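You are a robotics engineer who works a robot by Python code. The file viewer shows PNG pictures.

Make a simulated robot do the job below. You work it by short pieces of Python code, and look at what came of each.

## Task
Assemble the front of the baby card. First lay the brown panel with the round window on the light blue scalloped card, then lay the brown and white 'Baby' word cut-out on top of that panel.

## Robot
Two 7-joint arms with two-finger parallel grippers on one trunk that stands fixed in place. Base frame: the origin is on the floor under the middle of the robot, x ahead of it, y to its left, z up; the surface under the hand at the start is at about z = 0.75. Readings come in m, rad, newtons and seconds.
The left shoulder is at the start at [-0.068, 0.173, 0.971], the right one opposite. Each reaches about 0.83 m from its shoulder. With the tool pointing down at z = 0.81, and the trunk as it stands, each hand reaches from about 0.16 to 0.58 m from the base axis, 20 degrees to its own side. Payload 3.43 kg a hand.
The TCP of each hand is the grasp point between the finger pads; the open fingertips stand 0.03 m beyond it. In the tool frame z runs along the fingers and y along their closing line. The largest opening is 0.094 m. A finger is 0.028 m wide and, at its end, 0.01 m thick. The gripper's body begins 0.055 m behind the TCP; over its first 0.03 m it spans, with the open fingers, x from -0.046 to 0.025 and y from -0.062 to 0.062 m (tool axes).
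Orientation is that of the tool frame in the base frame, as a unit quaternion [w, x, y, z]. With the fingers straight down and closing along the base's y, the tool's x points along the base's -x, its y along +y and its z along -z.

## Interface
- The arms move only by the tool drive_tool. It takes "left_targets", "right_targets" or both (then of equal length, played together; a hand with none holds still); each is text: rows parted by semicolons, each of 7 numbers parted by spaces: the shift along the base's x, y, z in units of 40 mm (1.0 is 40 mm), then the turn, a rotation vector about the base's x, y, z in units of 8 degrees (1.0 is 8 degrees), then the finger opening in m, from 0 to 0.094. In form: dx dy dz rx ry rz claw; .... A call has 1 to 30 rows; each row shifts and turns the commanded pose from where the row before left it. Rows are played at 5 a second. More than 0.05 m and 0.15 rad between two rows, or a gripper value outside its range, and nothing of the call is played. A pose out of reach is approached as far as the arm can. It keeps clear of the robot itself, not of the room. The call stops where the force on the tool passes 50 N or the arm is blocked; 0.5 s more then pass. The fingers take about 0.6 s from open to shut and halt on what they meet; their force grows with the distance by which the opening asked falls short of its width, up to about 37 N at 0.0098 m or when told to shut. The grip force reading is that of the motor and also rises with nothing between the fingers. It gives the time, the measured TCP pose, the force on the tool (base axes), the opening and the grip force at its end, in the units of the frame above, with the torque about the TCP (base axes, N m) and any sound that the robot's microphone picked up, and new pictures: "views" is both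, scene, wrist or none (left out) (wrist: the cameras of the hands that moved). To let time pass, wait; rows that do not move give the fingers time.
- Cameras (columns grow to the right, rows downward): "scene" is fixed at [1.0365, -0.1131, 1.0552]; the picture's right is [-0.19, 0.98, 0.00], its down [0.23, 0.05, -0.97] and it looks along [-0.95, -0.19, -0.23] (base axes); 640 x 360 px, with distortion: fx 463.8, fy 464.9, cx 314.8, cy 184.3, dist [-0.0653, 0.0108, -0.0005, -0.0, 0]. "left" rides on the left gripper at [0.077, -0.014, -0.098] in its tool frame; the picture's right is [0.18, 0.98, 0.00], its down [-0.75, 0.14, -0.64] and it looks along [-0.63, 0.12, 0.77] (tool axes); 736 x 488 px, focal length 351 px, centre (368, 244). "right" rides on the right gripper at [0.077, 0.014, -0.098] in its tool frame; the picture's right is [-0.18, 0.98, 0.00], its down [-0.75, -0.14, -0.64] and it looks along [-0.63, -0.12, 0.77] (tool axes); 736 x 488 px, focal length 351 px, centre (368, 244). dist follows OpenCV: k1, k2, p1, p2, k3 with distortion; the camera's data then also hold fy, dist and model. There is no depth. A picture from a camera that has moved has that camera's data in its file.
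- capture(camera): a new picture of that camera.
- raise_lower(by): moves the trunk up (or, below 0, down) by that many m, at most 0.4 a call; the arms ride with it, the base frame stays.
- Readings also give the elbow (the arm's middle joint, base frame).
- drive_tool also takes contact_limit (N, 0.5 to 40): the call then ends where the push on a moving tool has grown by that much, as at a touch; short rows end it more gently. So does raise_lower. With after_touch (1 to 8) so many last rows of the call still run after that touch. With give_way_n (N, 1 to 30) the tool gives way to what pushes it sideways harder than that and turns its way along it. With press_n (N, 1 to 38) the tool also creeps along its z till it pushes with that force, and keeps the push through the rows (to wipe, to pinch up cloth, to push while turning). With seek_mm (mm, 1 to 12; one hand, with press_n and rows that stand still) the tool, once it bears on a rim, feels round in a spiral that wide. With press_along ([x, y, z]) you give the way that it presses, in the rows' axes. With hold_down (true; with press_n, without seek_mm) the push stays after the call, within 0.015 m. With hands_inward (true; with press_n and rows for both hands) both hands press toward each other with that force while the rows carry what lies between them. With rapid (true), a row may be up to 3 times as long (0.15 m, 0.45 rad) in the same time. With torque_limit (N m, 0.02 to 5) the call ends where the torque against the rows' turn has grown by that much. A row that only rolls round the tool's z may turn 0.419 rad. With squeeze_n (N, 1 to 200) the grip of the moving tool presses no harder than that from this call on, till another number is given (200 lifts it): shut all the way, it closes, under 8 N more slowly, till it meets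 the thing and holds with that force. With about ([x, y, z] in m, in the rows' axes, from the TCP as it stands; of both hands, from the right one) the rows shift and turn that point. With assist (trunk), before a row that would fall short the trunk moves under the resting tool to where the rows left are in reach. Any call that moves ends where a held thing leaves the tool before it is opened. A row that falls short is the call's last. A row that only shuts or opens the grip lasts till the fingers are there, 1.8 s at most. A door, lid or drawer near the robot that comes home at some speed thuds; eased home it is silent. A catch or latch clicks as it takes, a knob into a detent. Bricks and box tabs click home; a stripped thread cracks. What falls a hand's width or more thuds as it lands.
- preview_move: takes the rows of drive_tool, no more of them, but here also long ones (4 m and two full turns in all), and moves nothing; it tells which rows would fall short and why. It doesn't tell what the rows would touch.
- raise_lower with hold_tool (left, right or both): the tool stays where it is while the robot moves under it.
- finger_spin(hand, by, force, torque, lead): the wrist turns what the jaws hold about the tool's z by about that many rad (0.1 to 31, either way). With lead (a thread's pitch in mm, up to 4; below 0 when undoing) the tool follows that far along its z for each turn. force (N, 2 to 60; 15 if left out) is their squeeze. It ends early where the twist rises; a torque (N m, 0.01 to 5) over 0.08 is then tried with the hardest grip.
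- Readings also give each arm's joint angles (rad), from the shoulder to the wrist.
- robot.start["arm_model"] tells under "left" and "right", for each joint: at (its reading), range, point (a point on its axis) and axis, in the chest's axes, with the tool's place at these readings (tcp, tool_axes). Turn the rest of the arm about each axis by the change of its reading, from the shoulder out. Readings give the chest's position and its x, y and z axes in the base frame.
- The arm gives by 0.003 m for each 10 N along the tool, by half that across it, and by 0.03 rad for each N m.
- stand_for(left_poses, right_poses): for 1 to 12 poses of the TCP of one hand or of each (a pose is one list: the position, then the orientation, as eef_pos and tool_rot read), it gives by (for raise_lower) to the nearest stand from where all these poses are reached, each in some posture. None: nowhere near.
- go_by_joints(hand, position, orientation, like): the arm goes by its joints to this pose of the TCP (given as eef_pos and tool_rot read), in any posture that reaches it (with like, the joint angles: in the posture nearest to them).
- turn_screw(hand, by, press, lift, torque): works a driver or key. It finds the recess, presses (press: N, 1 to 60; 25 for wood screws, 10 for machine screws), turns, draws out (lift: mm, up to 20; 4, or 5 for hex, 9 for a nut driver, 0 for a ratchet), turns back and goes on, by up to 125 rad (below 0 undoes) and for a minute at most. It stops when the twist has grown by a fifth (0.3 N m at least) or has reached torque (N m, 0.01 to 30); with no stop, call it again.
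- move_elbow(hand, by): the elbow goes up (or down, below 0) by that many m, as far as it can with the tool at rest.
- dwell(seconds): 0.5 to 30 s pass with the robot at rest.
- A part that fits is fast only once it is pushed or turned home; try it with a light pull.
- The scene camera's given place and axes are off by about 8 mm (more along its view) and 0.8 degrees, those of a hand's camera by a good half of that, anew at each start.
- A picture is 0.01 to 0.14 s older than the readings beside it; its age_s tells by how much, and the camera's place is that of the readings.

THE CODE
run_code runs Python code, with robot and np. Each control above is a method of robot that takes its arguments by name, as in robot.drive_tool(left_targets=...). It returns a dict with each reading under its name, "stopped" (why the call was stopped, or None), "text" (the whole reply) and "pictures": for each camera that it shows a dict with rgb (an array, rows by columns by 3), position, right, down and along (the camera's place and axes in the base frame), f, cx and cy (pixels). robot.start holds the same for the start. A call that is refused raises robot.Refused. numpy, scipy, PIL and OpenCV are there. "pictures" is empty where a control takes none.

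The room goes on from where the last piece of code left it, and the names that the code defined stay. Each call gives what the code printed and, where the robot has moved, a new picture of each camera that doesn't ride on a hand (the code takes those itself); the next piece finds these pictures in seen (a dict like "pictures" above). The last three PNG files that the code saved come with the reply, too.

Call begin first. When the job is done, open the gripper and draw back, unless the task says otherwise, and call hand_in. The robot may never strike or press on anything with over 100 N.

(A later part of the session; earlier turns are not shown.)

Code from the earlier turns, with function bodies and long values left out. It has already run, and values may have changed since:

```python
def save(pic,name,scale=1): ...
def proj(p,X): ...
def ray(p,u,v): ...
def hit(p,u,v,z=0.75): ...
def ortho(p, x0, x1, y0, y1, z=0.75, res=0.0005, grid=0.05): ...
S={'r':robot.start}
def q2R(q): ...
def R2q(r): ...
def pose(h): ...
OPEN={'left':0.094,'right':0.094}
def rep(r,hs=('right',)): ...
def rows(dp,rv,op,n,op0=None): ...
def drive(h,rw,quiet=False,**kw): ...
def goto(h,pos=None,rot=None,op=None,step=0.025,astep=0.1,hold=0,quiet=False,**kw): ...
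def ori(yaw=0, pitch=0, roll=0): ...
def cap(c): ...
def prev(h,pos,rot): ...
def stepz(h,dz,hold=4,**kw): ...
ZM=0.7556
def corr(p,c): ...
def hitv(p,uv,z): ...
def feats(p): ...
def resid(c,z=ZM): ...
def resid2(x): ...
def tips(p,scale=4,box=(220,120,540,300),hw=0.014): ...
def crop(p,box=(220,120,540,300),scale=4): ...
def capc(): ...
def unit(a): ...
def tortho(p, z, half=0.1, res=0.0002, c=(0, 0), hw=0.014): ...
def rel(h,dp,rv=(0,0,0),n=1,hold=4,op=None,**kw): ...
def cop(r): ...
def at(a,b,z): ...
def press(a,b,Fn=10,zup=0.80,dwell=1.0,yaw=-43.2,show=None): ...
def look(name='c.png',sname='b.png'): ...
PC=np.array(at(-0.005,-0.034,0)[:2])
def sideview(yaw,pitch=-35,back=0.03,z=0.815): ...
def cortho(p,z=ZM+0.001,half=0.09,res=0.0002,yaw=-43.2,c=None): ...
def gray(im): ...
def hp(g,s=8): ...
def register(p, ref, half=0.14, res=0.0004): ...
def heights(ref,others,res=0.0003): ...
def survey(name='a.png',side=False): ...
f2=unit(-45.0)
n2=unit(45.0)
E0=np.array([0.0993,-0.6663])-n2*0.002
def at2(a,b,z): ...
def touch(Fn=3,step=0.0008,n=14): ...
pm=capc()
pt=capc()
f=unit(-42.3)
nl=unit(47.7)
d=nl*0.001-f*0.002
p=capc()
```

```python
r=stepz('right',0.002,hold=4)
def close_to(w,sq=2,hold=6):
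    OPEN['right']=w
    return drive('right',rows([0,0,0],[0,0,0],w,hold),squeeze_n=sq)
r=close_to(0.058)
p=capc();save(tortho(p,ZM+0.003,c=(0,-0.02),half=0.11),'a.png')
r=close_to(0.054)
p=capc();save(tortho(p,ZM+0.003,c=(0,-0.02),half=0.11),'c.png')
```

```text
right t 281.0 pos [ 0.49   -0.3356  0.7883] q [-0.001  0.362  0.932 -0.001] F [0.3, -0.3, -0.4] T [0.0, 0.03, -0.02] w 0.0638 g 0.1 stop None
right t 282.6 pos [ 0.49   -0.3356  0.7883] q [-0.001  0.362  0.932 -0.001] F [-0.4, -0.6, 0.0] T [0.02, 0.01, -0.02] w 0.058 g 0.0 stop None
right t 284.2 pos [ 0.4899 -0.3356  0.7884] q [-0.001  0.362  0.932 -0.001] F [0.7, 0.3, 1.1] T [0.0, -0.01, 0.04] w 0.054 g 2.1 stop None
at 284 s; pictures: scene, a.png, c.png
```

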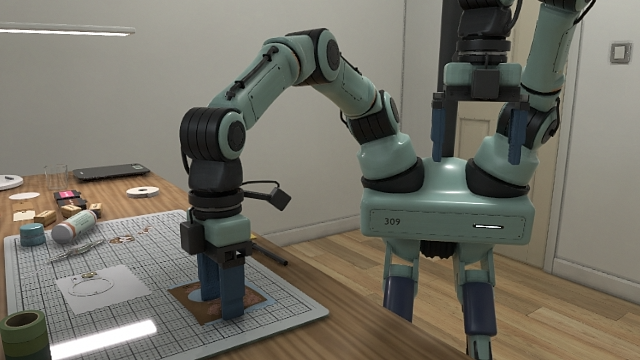

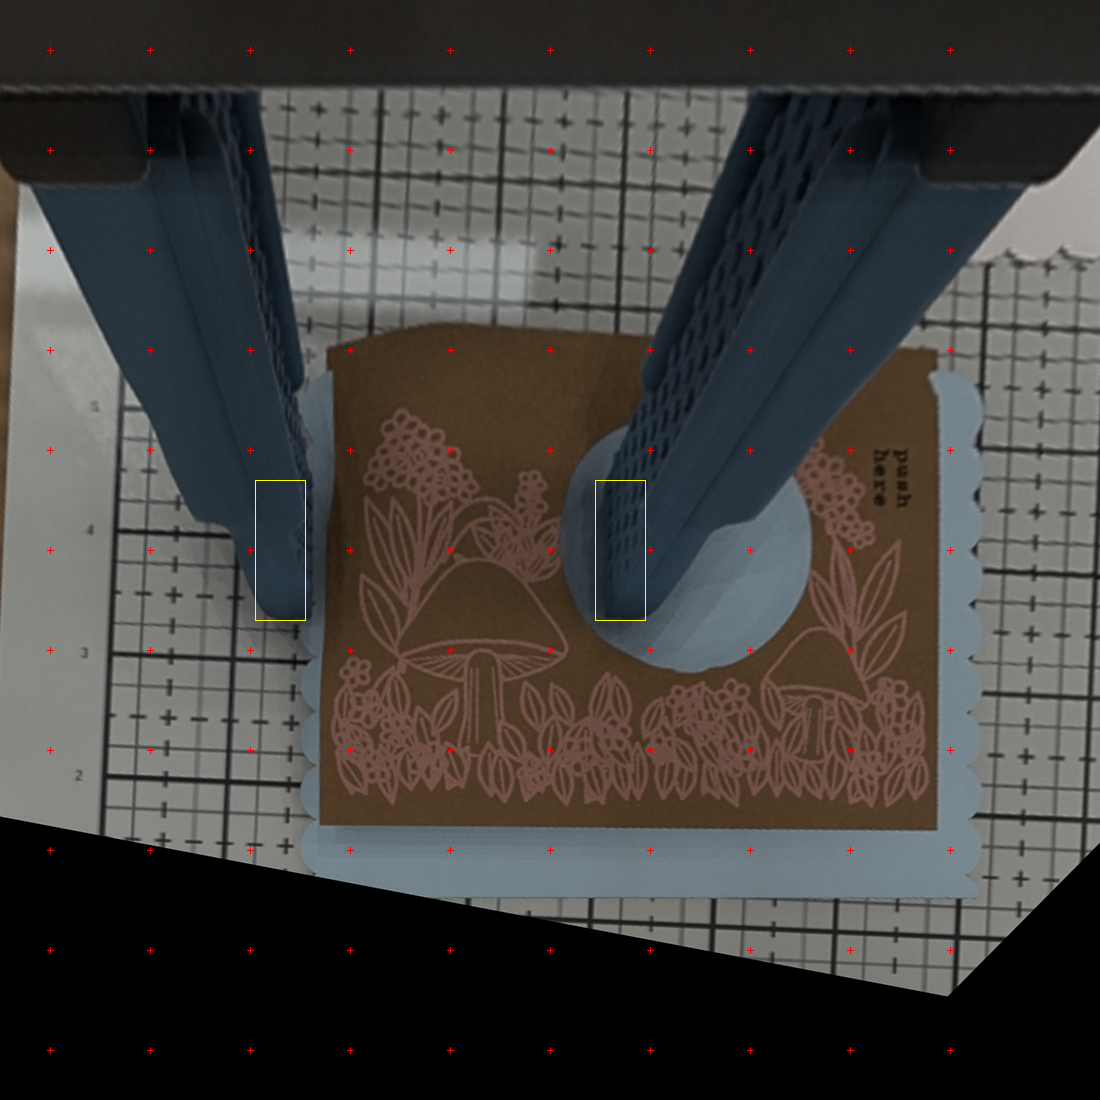

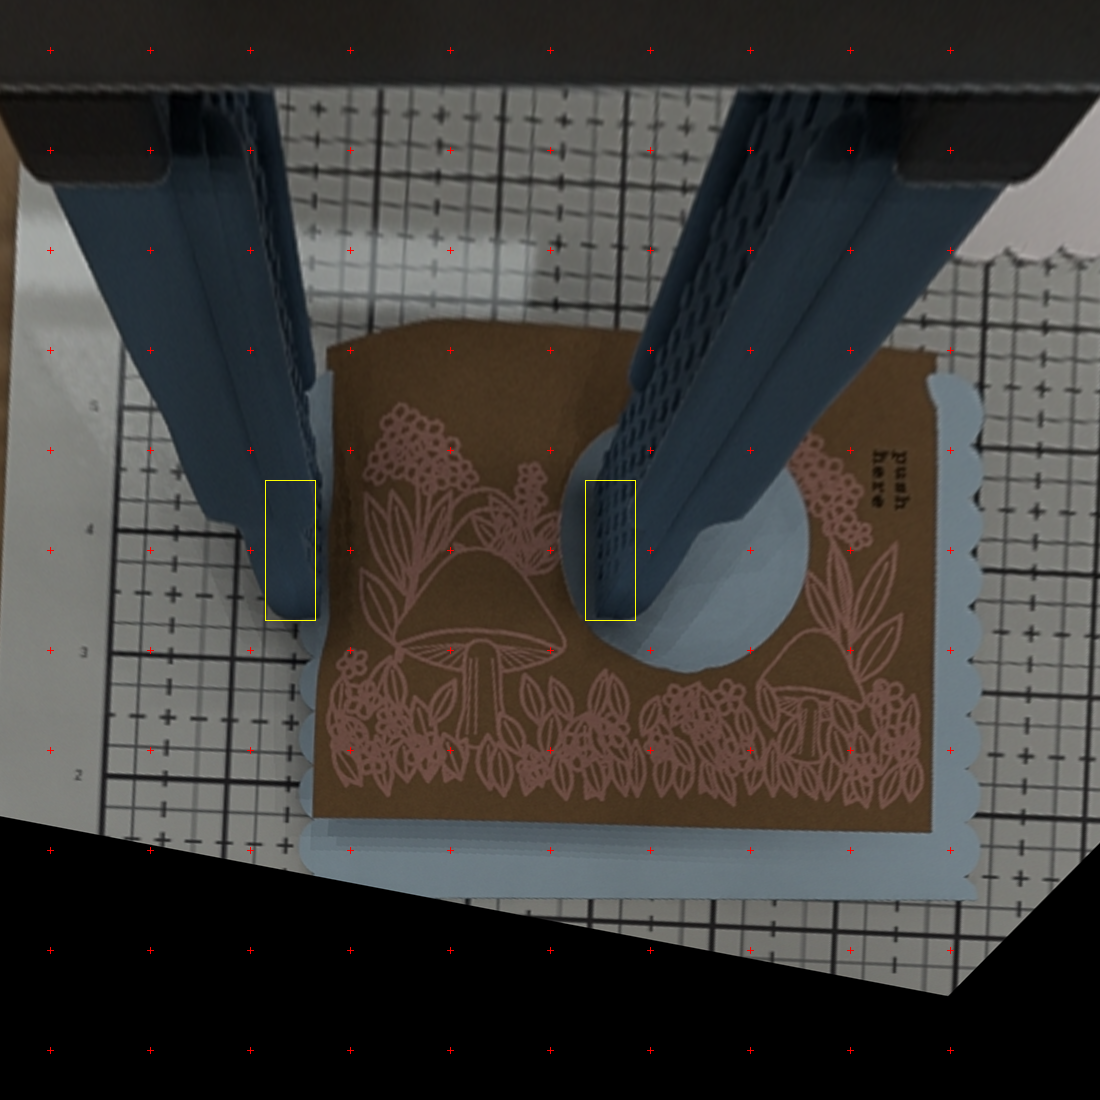

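```python
r=rel('right',[0,0,0.012],n=10,hold=3)
p=capc();save(p,'a.png',2)
sc=cap('scene');save(crop(sc,(150,250,300,340),8),'c.png')
```

```text
right t 285.7 pos [ 0.4898 -0.3371  0.7894] q [-0.001  0.362  0.932 -0.001] F [1.0, -0.1, -0.4] T [-0.02, 0.01, -0.02] w 0.054 g 0.9 stop stopped in row 6 (right hand): the held thing left the tool; the commanded pose is now the measured one
at 286 s; pictures: scene, a.png, c.png
```

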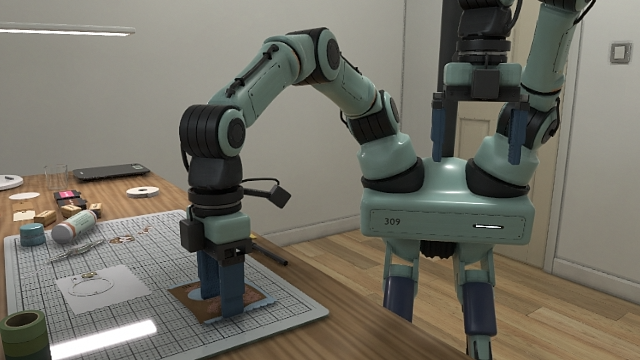

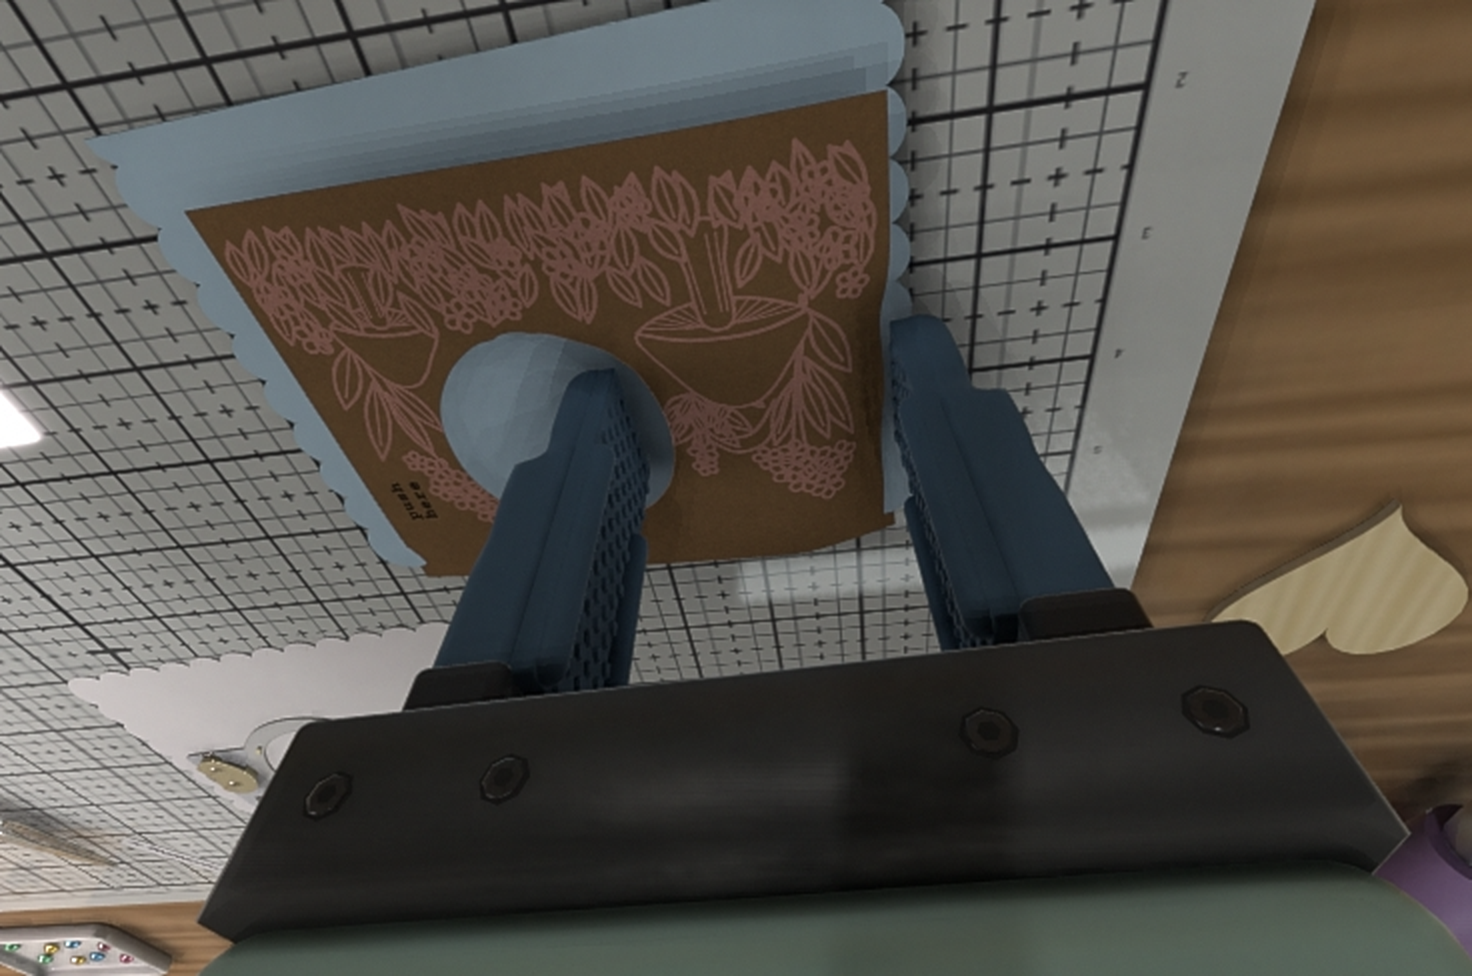

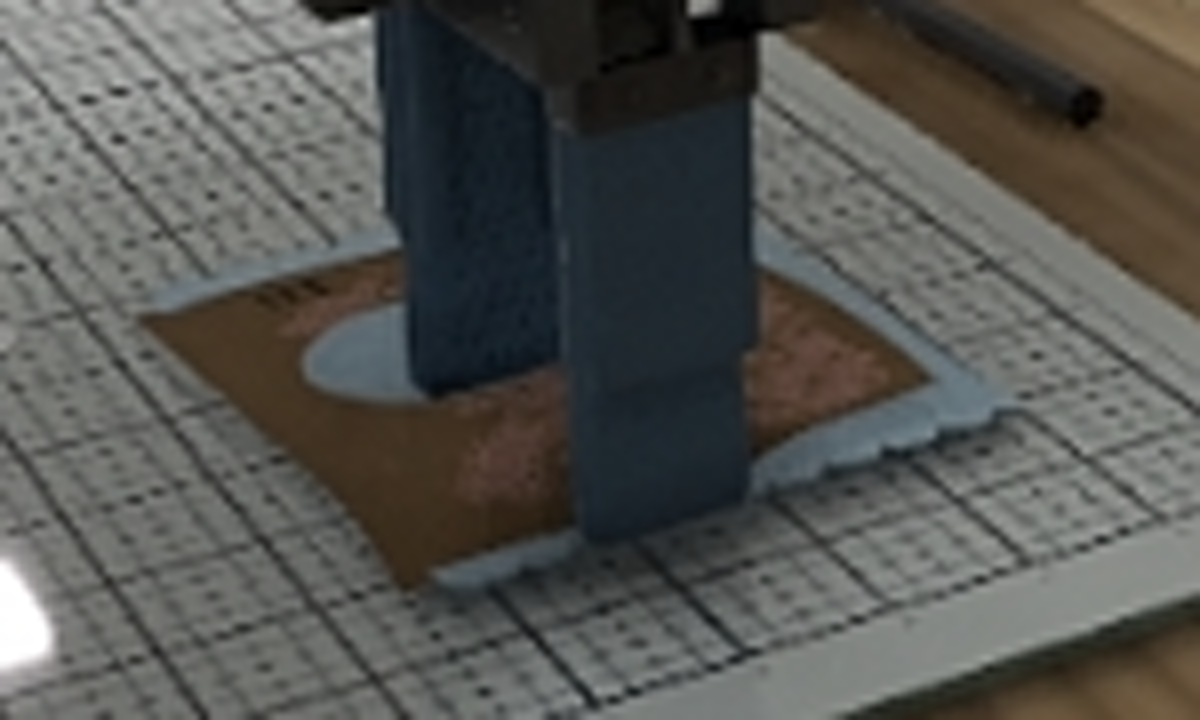

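```python
r=robot.dwell(seconds=1.5);S['r']=r;rep(r)
p=capc();save(tortho(p,ZM+0.003,c=(0,-0.02),half=0.11),'a.png')
sc=cap('scene');save(crop(sc,(150,250,300,340),8),'c.png')
save(np.rot90(crop(p,(340,100,520,320),5),2),'b.png')
```

```text
right t 287.2 pos [ 0.4899 -0.337   0.7899] q [-0.001  0.362  0.932 -0.001] F [0.2, 0.1, 0.0] T [0.01, 0.05, 0.01] w 0.054 g 1.0 stop None
at 287 s; pictures: scene, a.png, c.png, b.png
```

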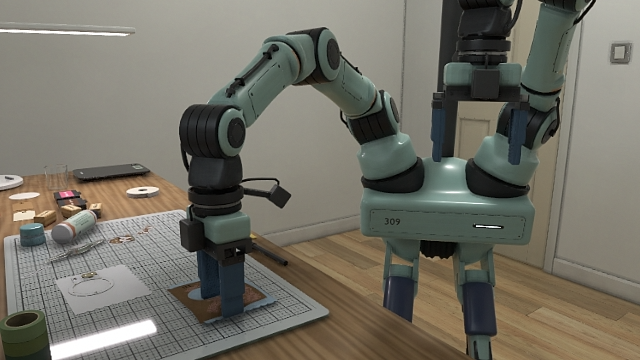

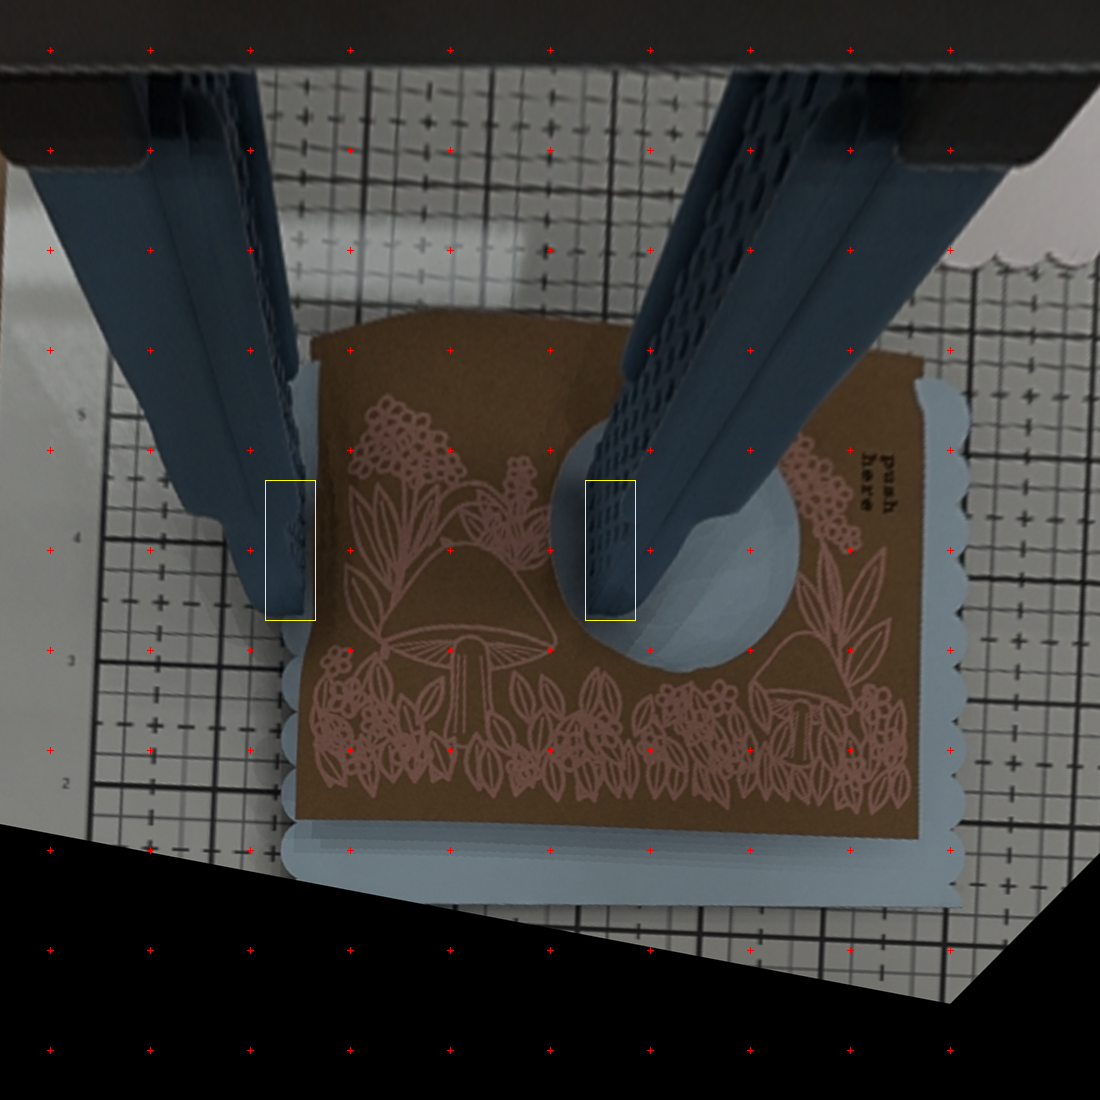

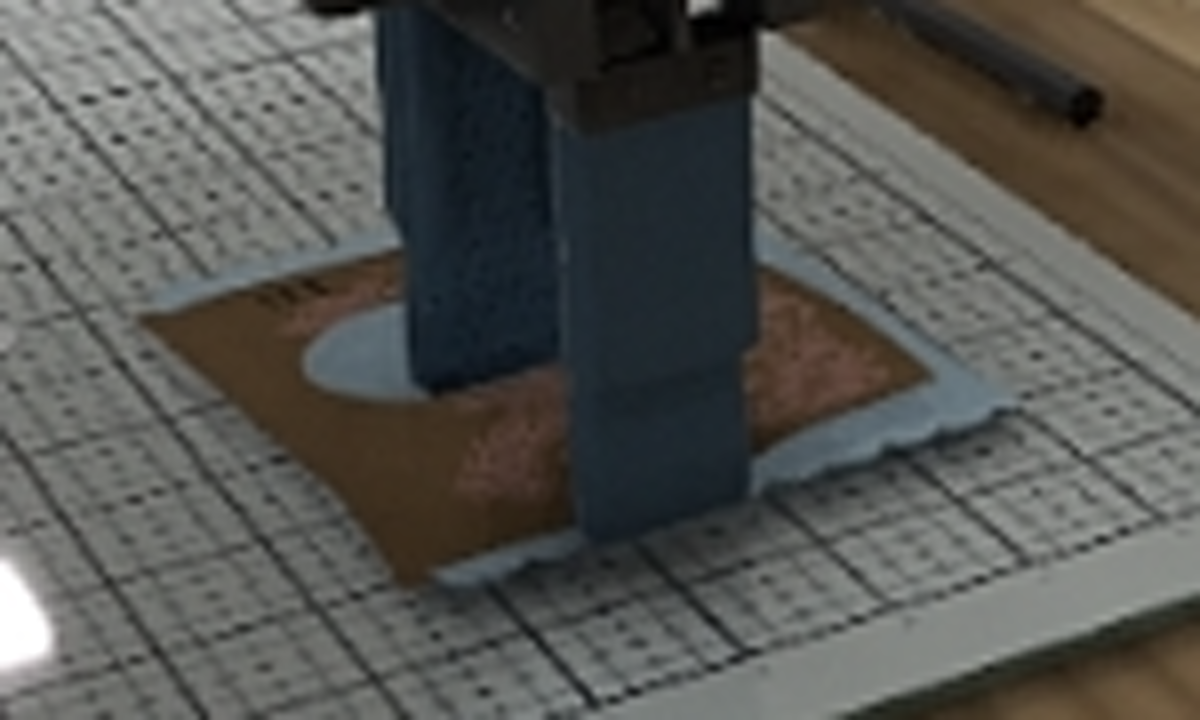

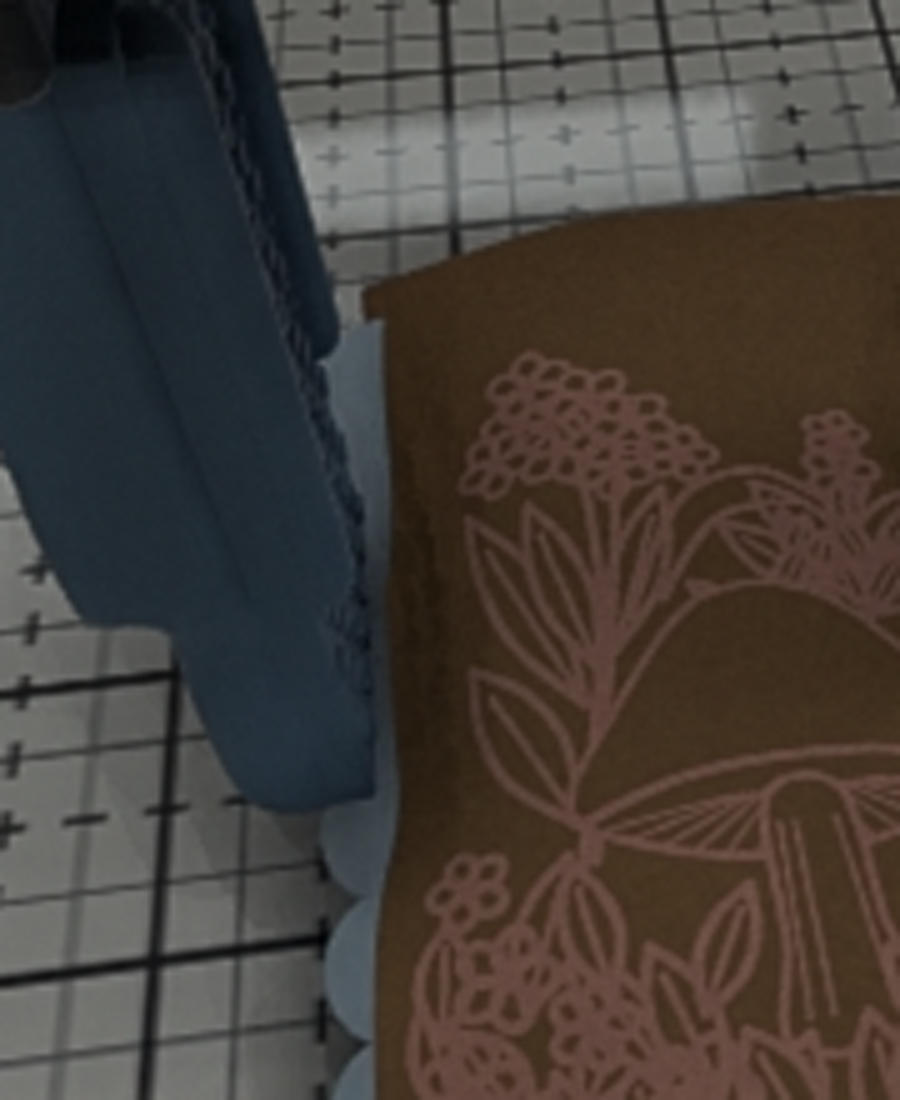

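```python
r=rel('right',[0,0,-0.002],n=3,hold=3)
r=close_to(0.064,sq=8)
p=capc();save(tortho(p,ZM+0.003,c=(0,-0.02),half=0.11),'a.png')
r=rel('right',[0,0,0.02],n=8,hold=3)
t,a=survey('b.png')
```

```text
right t 288.5 pos [ 0.4901 -0.3366  0.789 ] q [-0.001  0.362  0.932 -0.001] F [-0.5, 0.4, -0.4] T [-0.03, -0.02, 0.01] w 0.054 g 1.9 stop None
right t 290.1 pos [ 0.4901 -0.3366  0.7891] q [-0.001  0.362  0.932 -0.001] F [0.2, -0.2, 0.3] T [0.0, 0.0, -0.01] w 0.0641 g 0.1 stop None
right t 292.4 pos [ 0.4905 -0.334   0.8096] q [-0.001  0.362  0.932 -0.001] F [-0.9, 0.8, -1.4] T [0.02, 0.0, -0.01] w 0.0641 g 0.0 stop None
reg n 314 med 0.02 [ 0.1 -0.5  0.4 -0.9  2.4  1.6]
reg n 298 med 0.06 [ 0.9 -0.3 -1.1 -0.3 -0.9 -2. ]
at 299 s; pictures: scene, a.png, b.png, c.png
```

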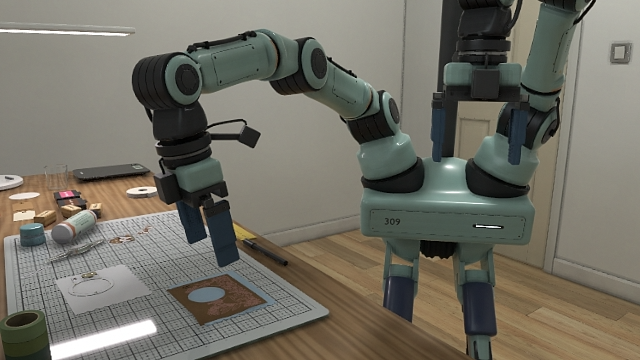

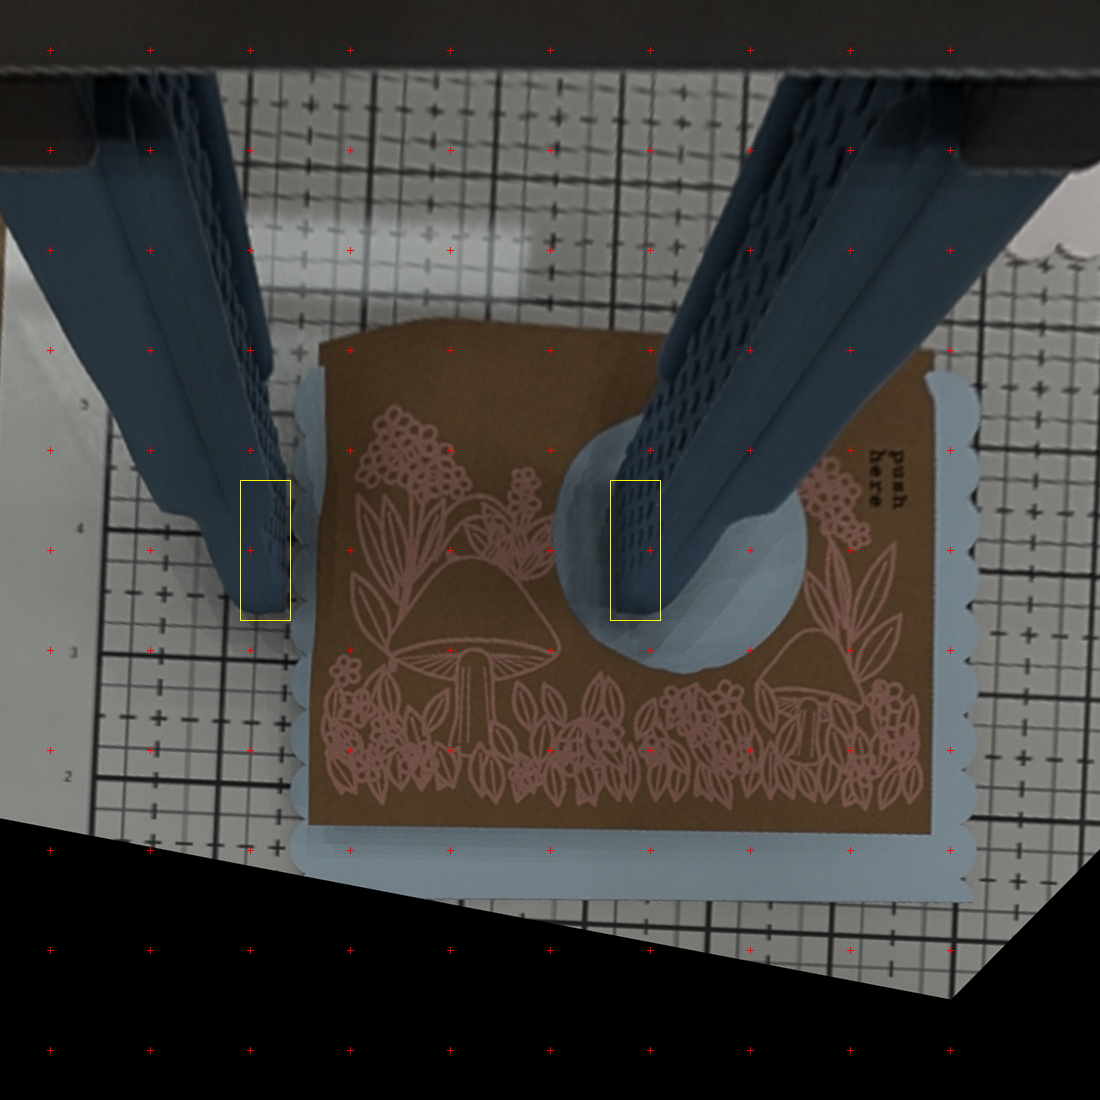

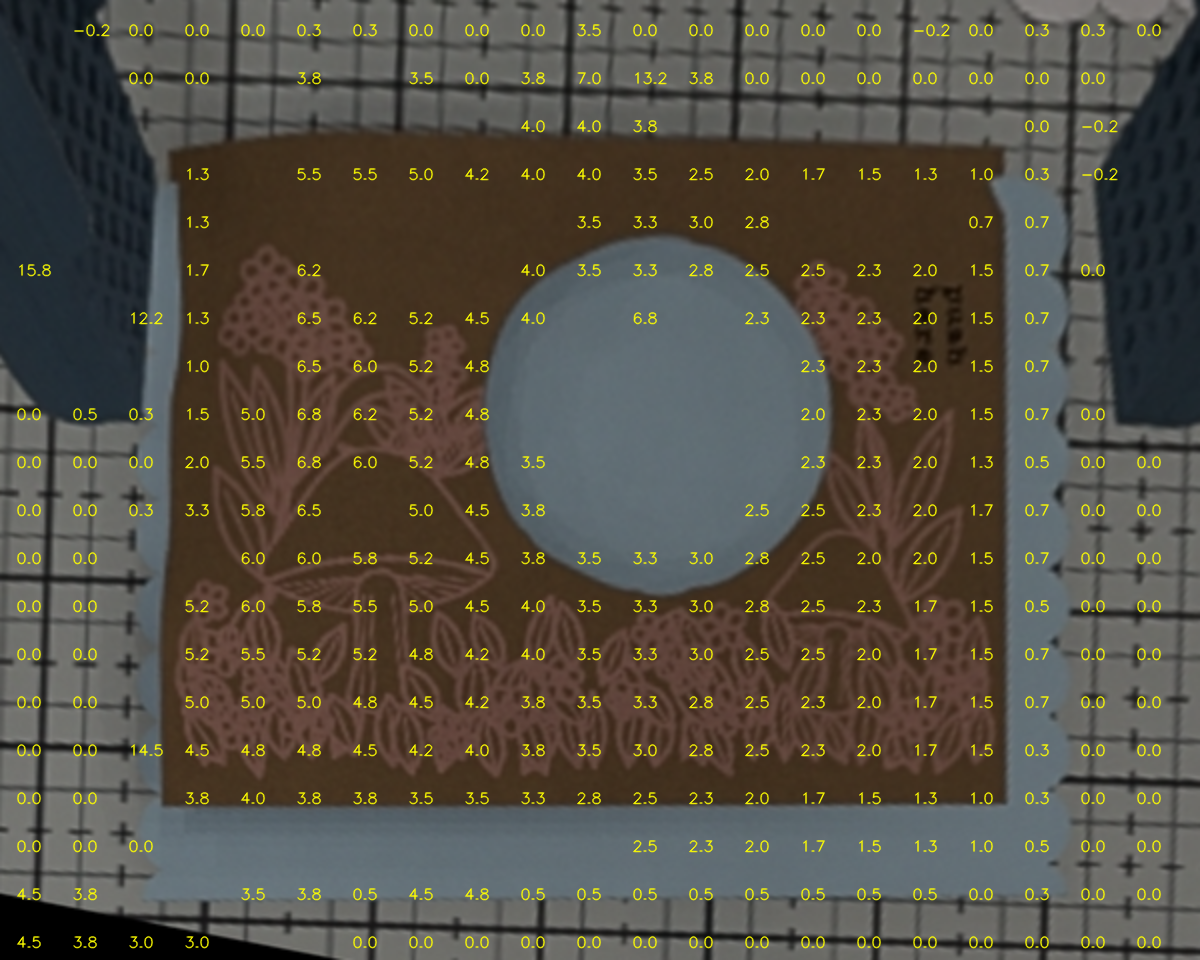

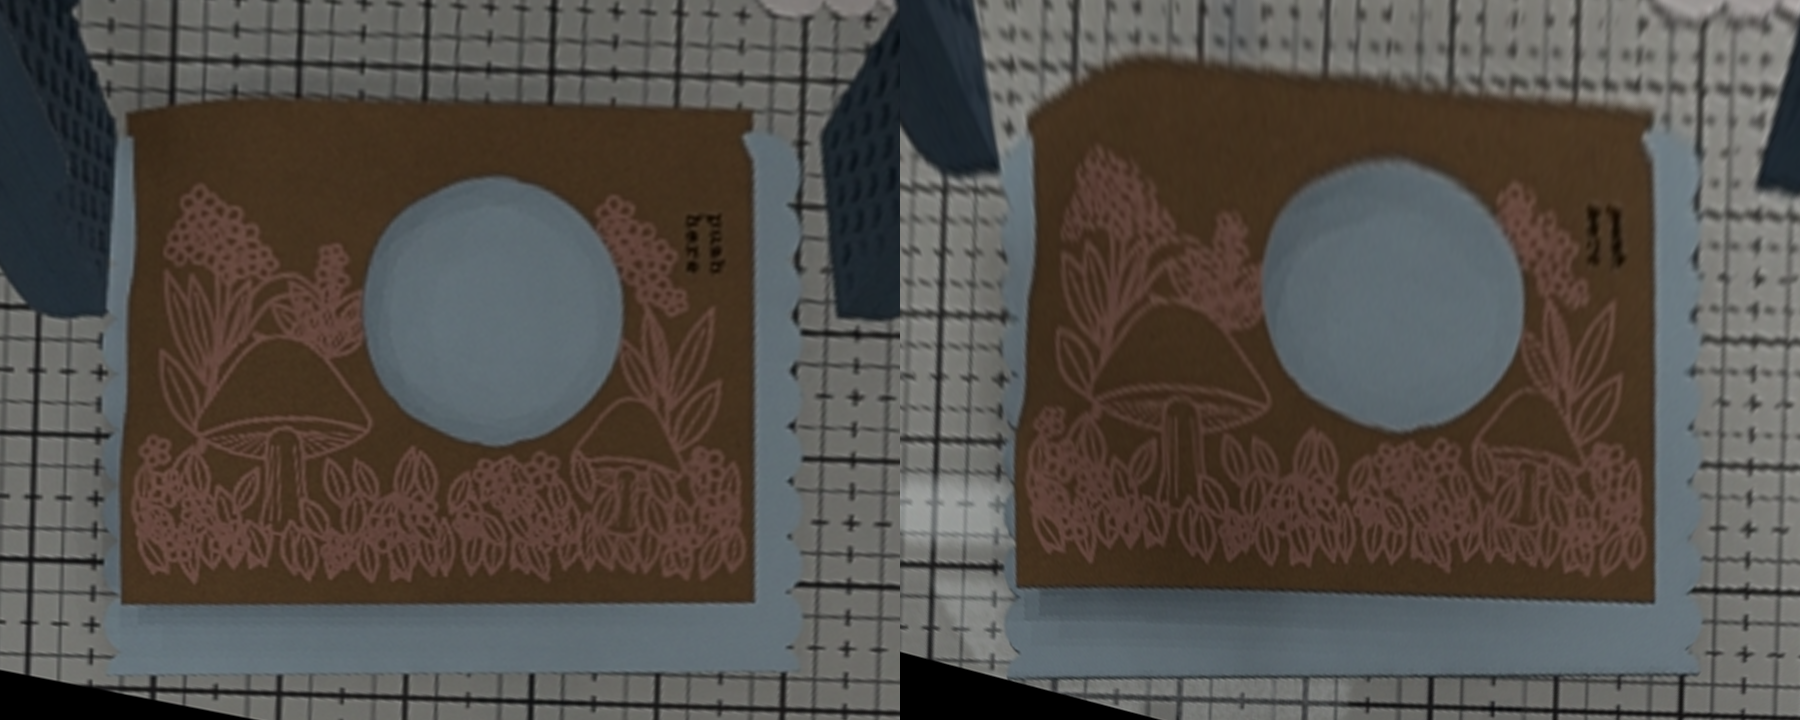

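```python
f=unit(-43.2);nl=unit(46.8)
# window centre from the last top view (0.2 mm/px, centre 450,360), at its own height
def cpt(p,x,y,h,half=0.09,res=0.0002,z=ZM+0.001):
    X=np.r_[PC+(half*0.8-y*res)*f+(half-x*res)*nl,z]
    u,v=proj(p,X);return hit(p,u,v,ZM+h)[:2]
wb=cpt(t,495,445,0.0033);eb=cpt(t,495,603,0.0028)
print(wb,eb,np.linalg.norm(wb-eb))
G=(wb+f*0.004+eb)/2;print(G)
prev('right',[G[0],G[1],0.79],ori(46.8))
goto('right',[G[0],G[1],0.85],ori(0),op=0.05,quiet=True)
goto('right',[G[0],G[1],0.81],ori(46.8),hold=3,quiet=True)
r=goto('right',[G[0],G[1],0.795],ori(46.8),step=0.005,hold=4);print(r['right_joint angles'])
p=capc();save(tortho(p,ZM+0.003,c=(0.01,-0.02),half=0.1),'c.png')
prev('right',at2(-0.03,-0.065,0.785),ori(45))
```

```text
[ 0.44050779 -0.35374453] [ 0.41769576 -0.33239413] 0.03124465610575858
[ 0.43055972 -0.34443842]
every row is in reach
right t 305.1 pos [ 0.4311 -0.3462  0.7947] q [ 0.002 -0.396  0.918 -0.001] F [0.1, 0.3, 0.3] T [0.0, -0.02, 0.0] w 0.0505 g 0.0 stop None
[0.258, 0.611, 0.017, 1.356, -0.374, 0.949, -0.906]
every row is in reach
at 305 s; pictures: scene, c.png
```

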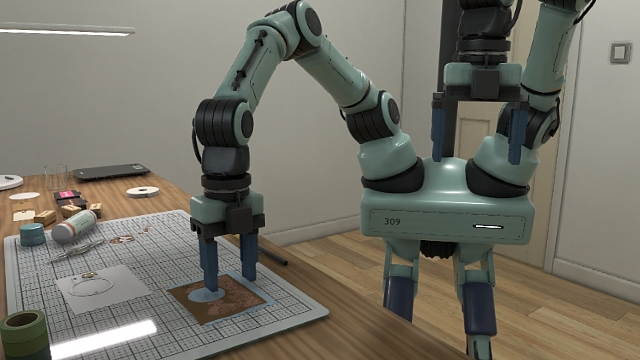

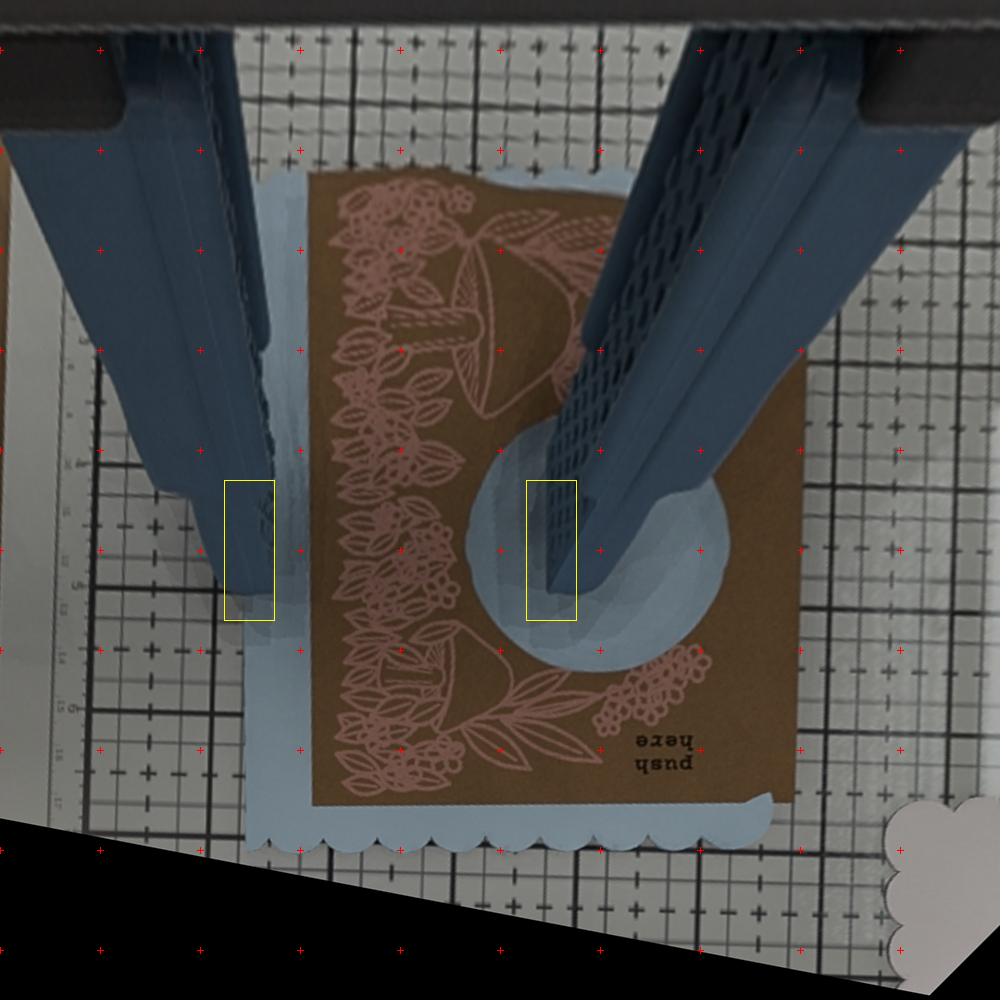

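```python
d=nl*0.001
r=rel('right',[d[0],d[1],-0.0065],n=4,hold=4)
for i in range(8):
    r=stepz('right',-0.0006,hold=6,quiet=True)
    if r['right_contact_force'][2]>1.2: break
rep(r)
r=stepz('right',0.0018,hold=4)
for w in (0.045,0.0418,0.0386,0.0354):
    r=close_to(w,sq=2)
    if r['right_grasp_force']>0.9: break
p=capc();save(tortho(p,ZM+0.003,c=(0.01,-0.02),half=0.1),'c.png')
sc=cap('scene');save(crop(sc,(150,250,300,340),8),'b.png')
```

```text
right t 306.8 pos [ 0.4314 -0.344   0.7884] q [ 0.002 -0.396  0.918 -0.001] F [-0.2, 0.2, 0.0] T [0.01, 0.01, -0.01] w 0.0505 g 0.0 stop None
right t 314.3 pos [ 0.4327 -0.3436  0.7869] q [ 0.002 -0.396  0.918 -0.001] F [-0.4, -0.8, 1.9] T [0.0, 0.07, -0.01] w 0.0505 g 0.0 stop None
right t 315.4 pos [ 0.4334 -0.345   0.7882] q [ 0.002 -0.396  0.918 -0.001] F [0.7, 0.4, -0.2] T [0.01, -0.01, 0.01] w 0.0505 g 0.1 stop None
right t 317.0 pos [ 0.4334 -0.345   0.7882] q [ 0.002 -0.396  0.918 -0.001] F [-0.4, 0.2, 0.6] T [0.0, 0.01, 0.0] w 0.0448 g 0.0 stop None
right t 318.4 pos [ 0.4334 -0.3449  0.7882] q [ 0.002 -0.396  0.918 -0.001] F [-0.2, 0.2, 0.7] T [0.02, 0.04, 0.02] w 0.0418 g 1.3 stop None
at 318 s; pictures: scene, c.png, b.png
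```

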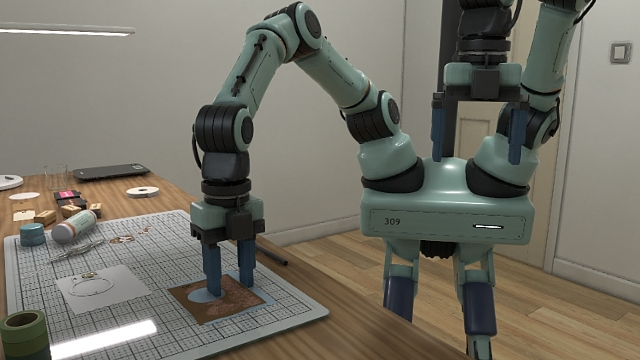

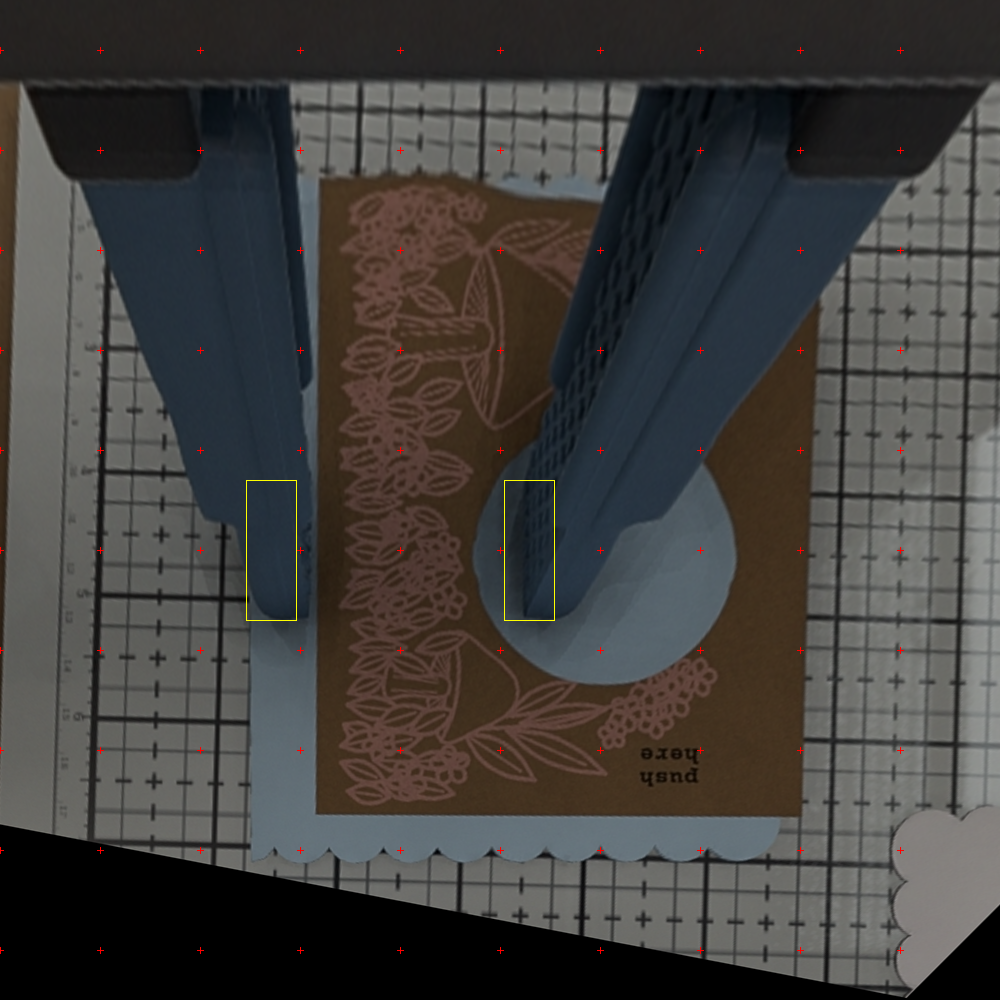

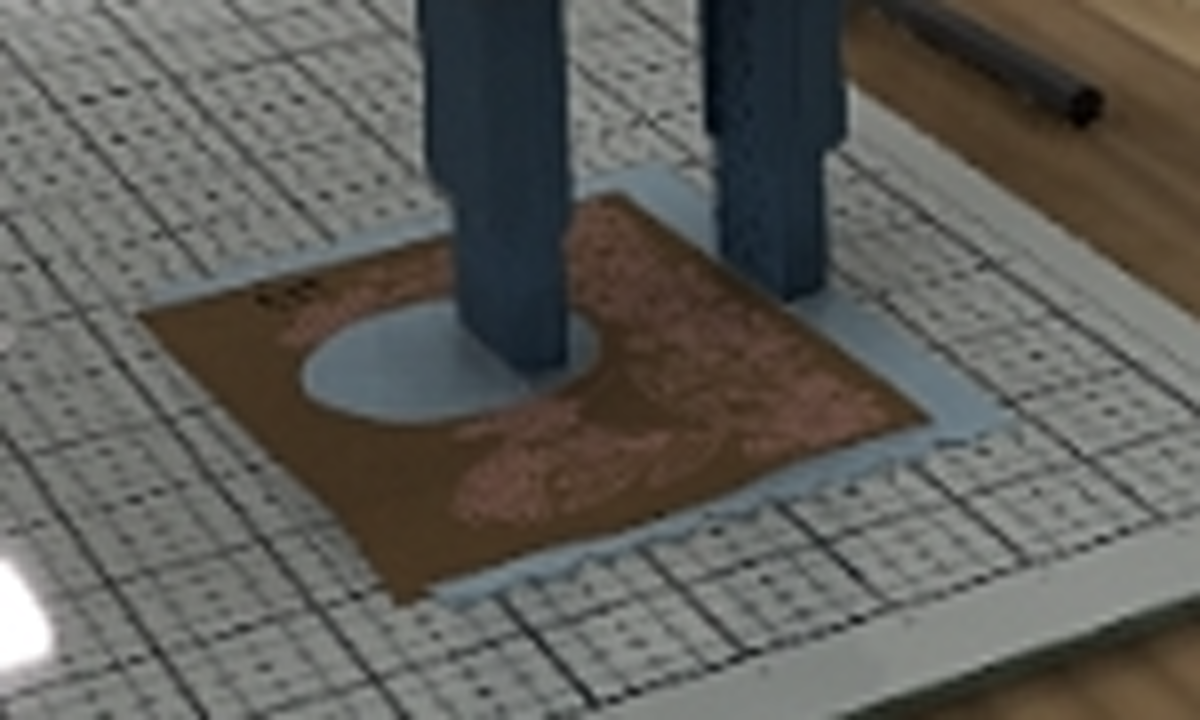

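```python
r=close_to(0.0386,sq=2)
p=capc();save(tortho(p,ZM+0.003,c=(0.01,-0.02),half=0.1),'a.png')
r=rel('right',[0,0,0.008],n=8,hold=3)
p=capc();save(tortho(p,ZM+0.003,c=(0.01,-0.02),half=0.1),'c.png')
sc=cap('scene');save(crop(sc,(150,250,300,340),8),'b.png')
```

```text
right t 319.8 pos [ 0.4334 -0.345   0.7883] q [ 0.002 -0.396  0.918 -0.001] F [0.2, 0.1, 0.7] T [0.01, 0.0, 0.01] w 0.0389 g 3.9 stop None
right t 322.1 pos [ 0.4319 -0.3455  0.7944] q [ 0.002 -0.396  0.918 -0.001] F [0.4, 1.5, 0.5] T [-0.03, 0.02, 0.03] w 0.0385 g 3.4 stop None
at 322 s; pictures: scene, a.png, c.png, b.png
```

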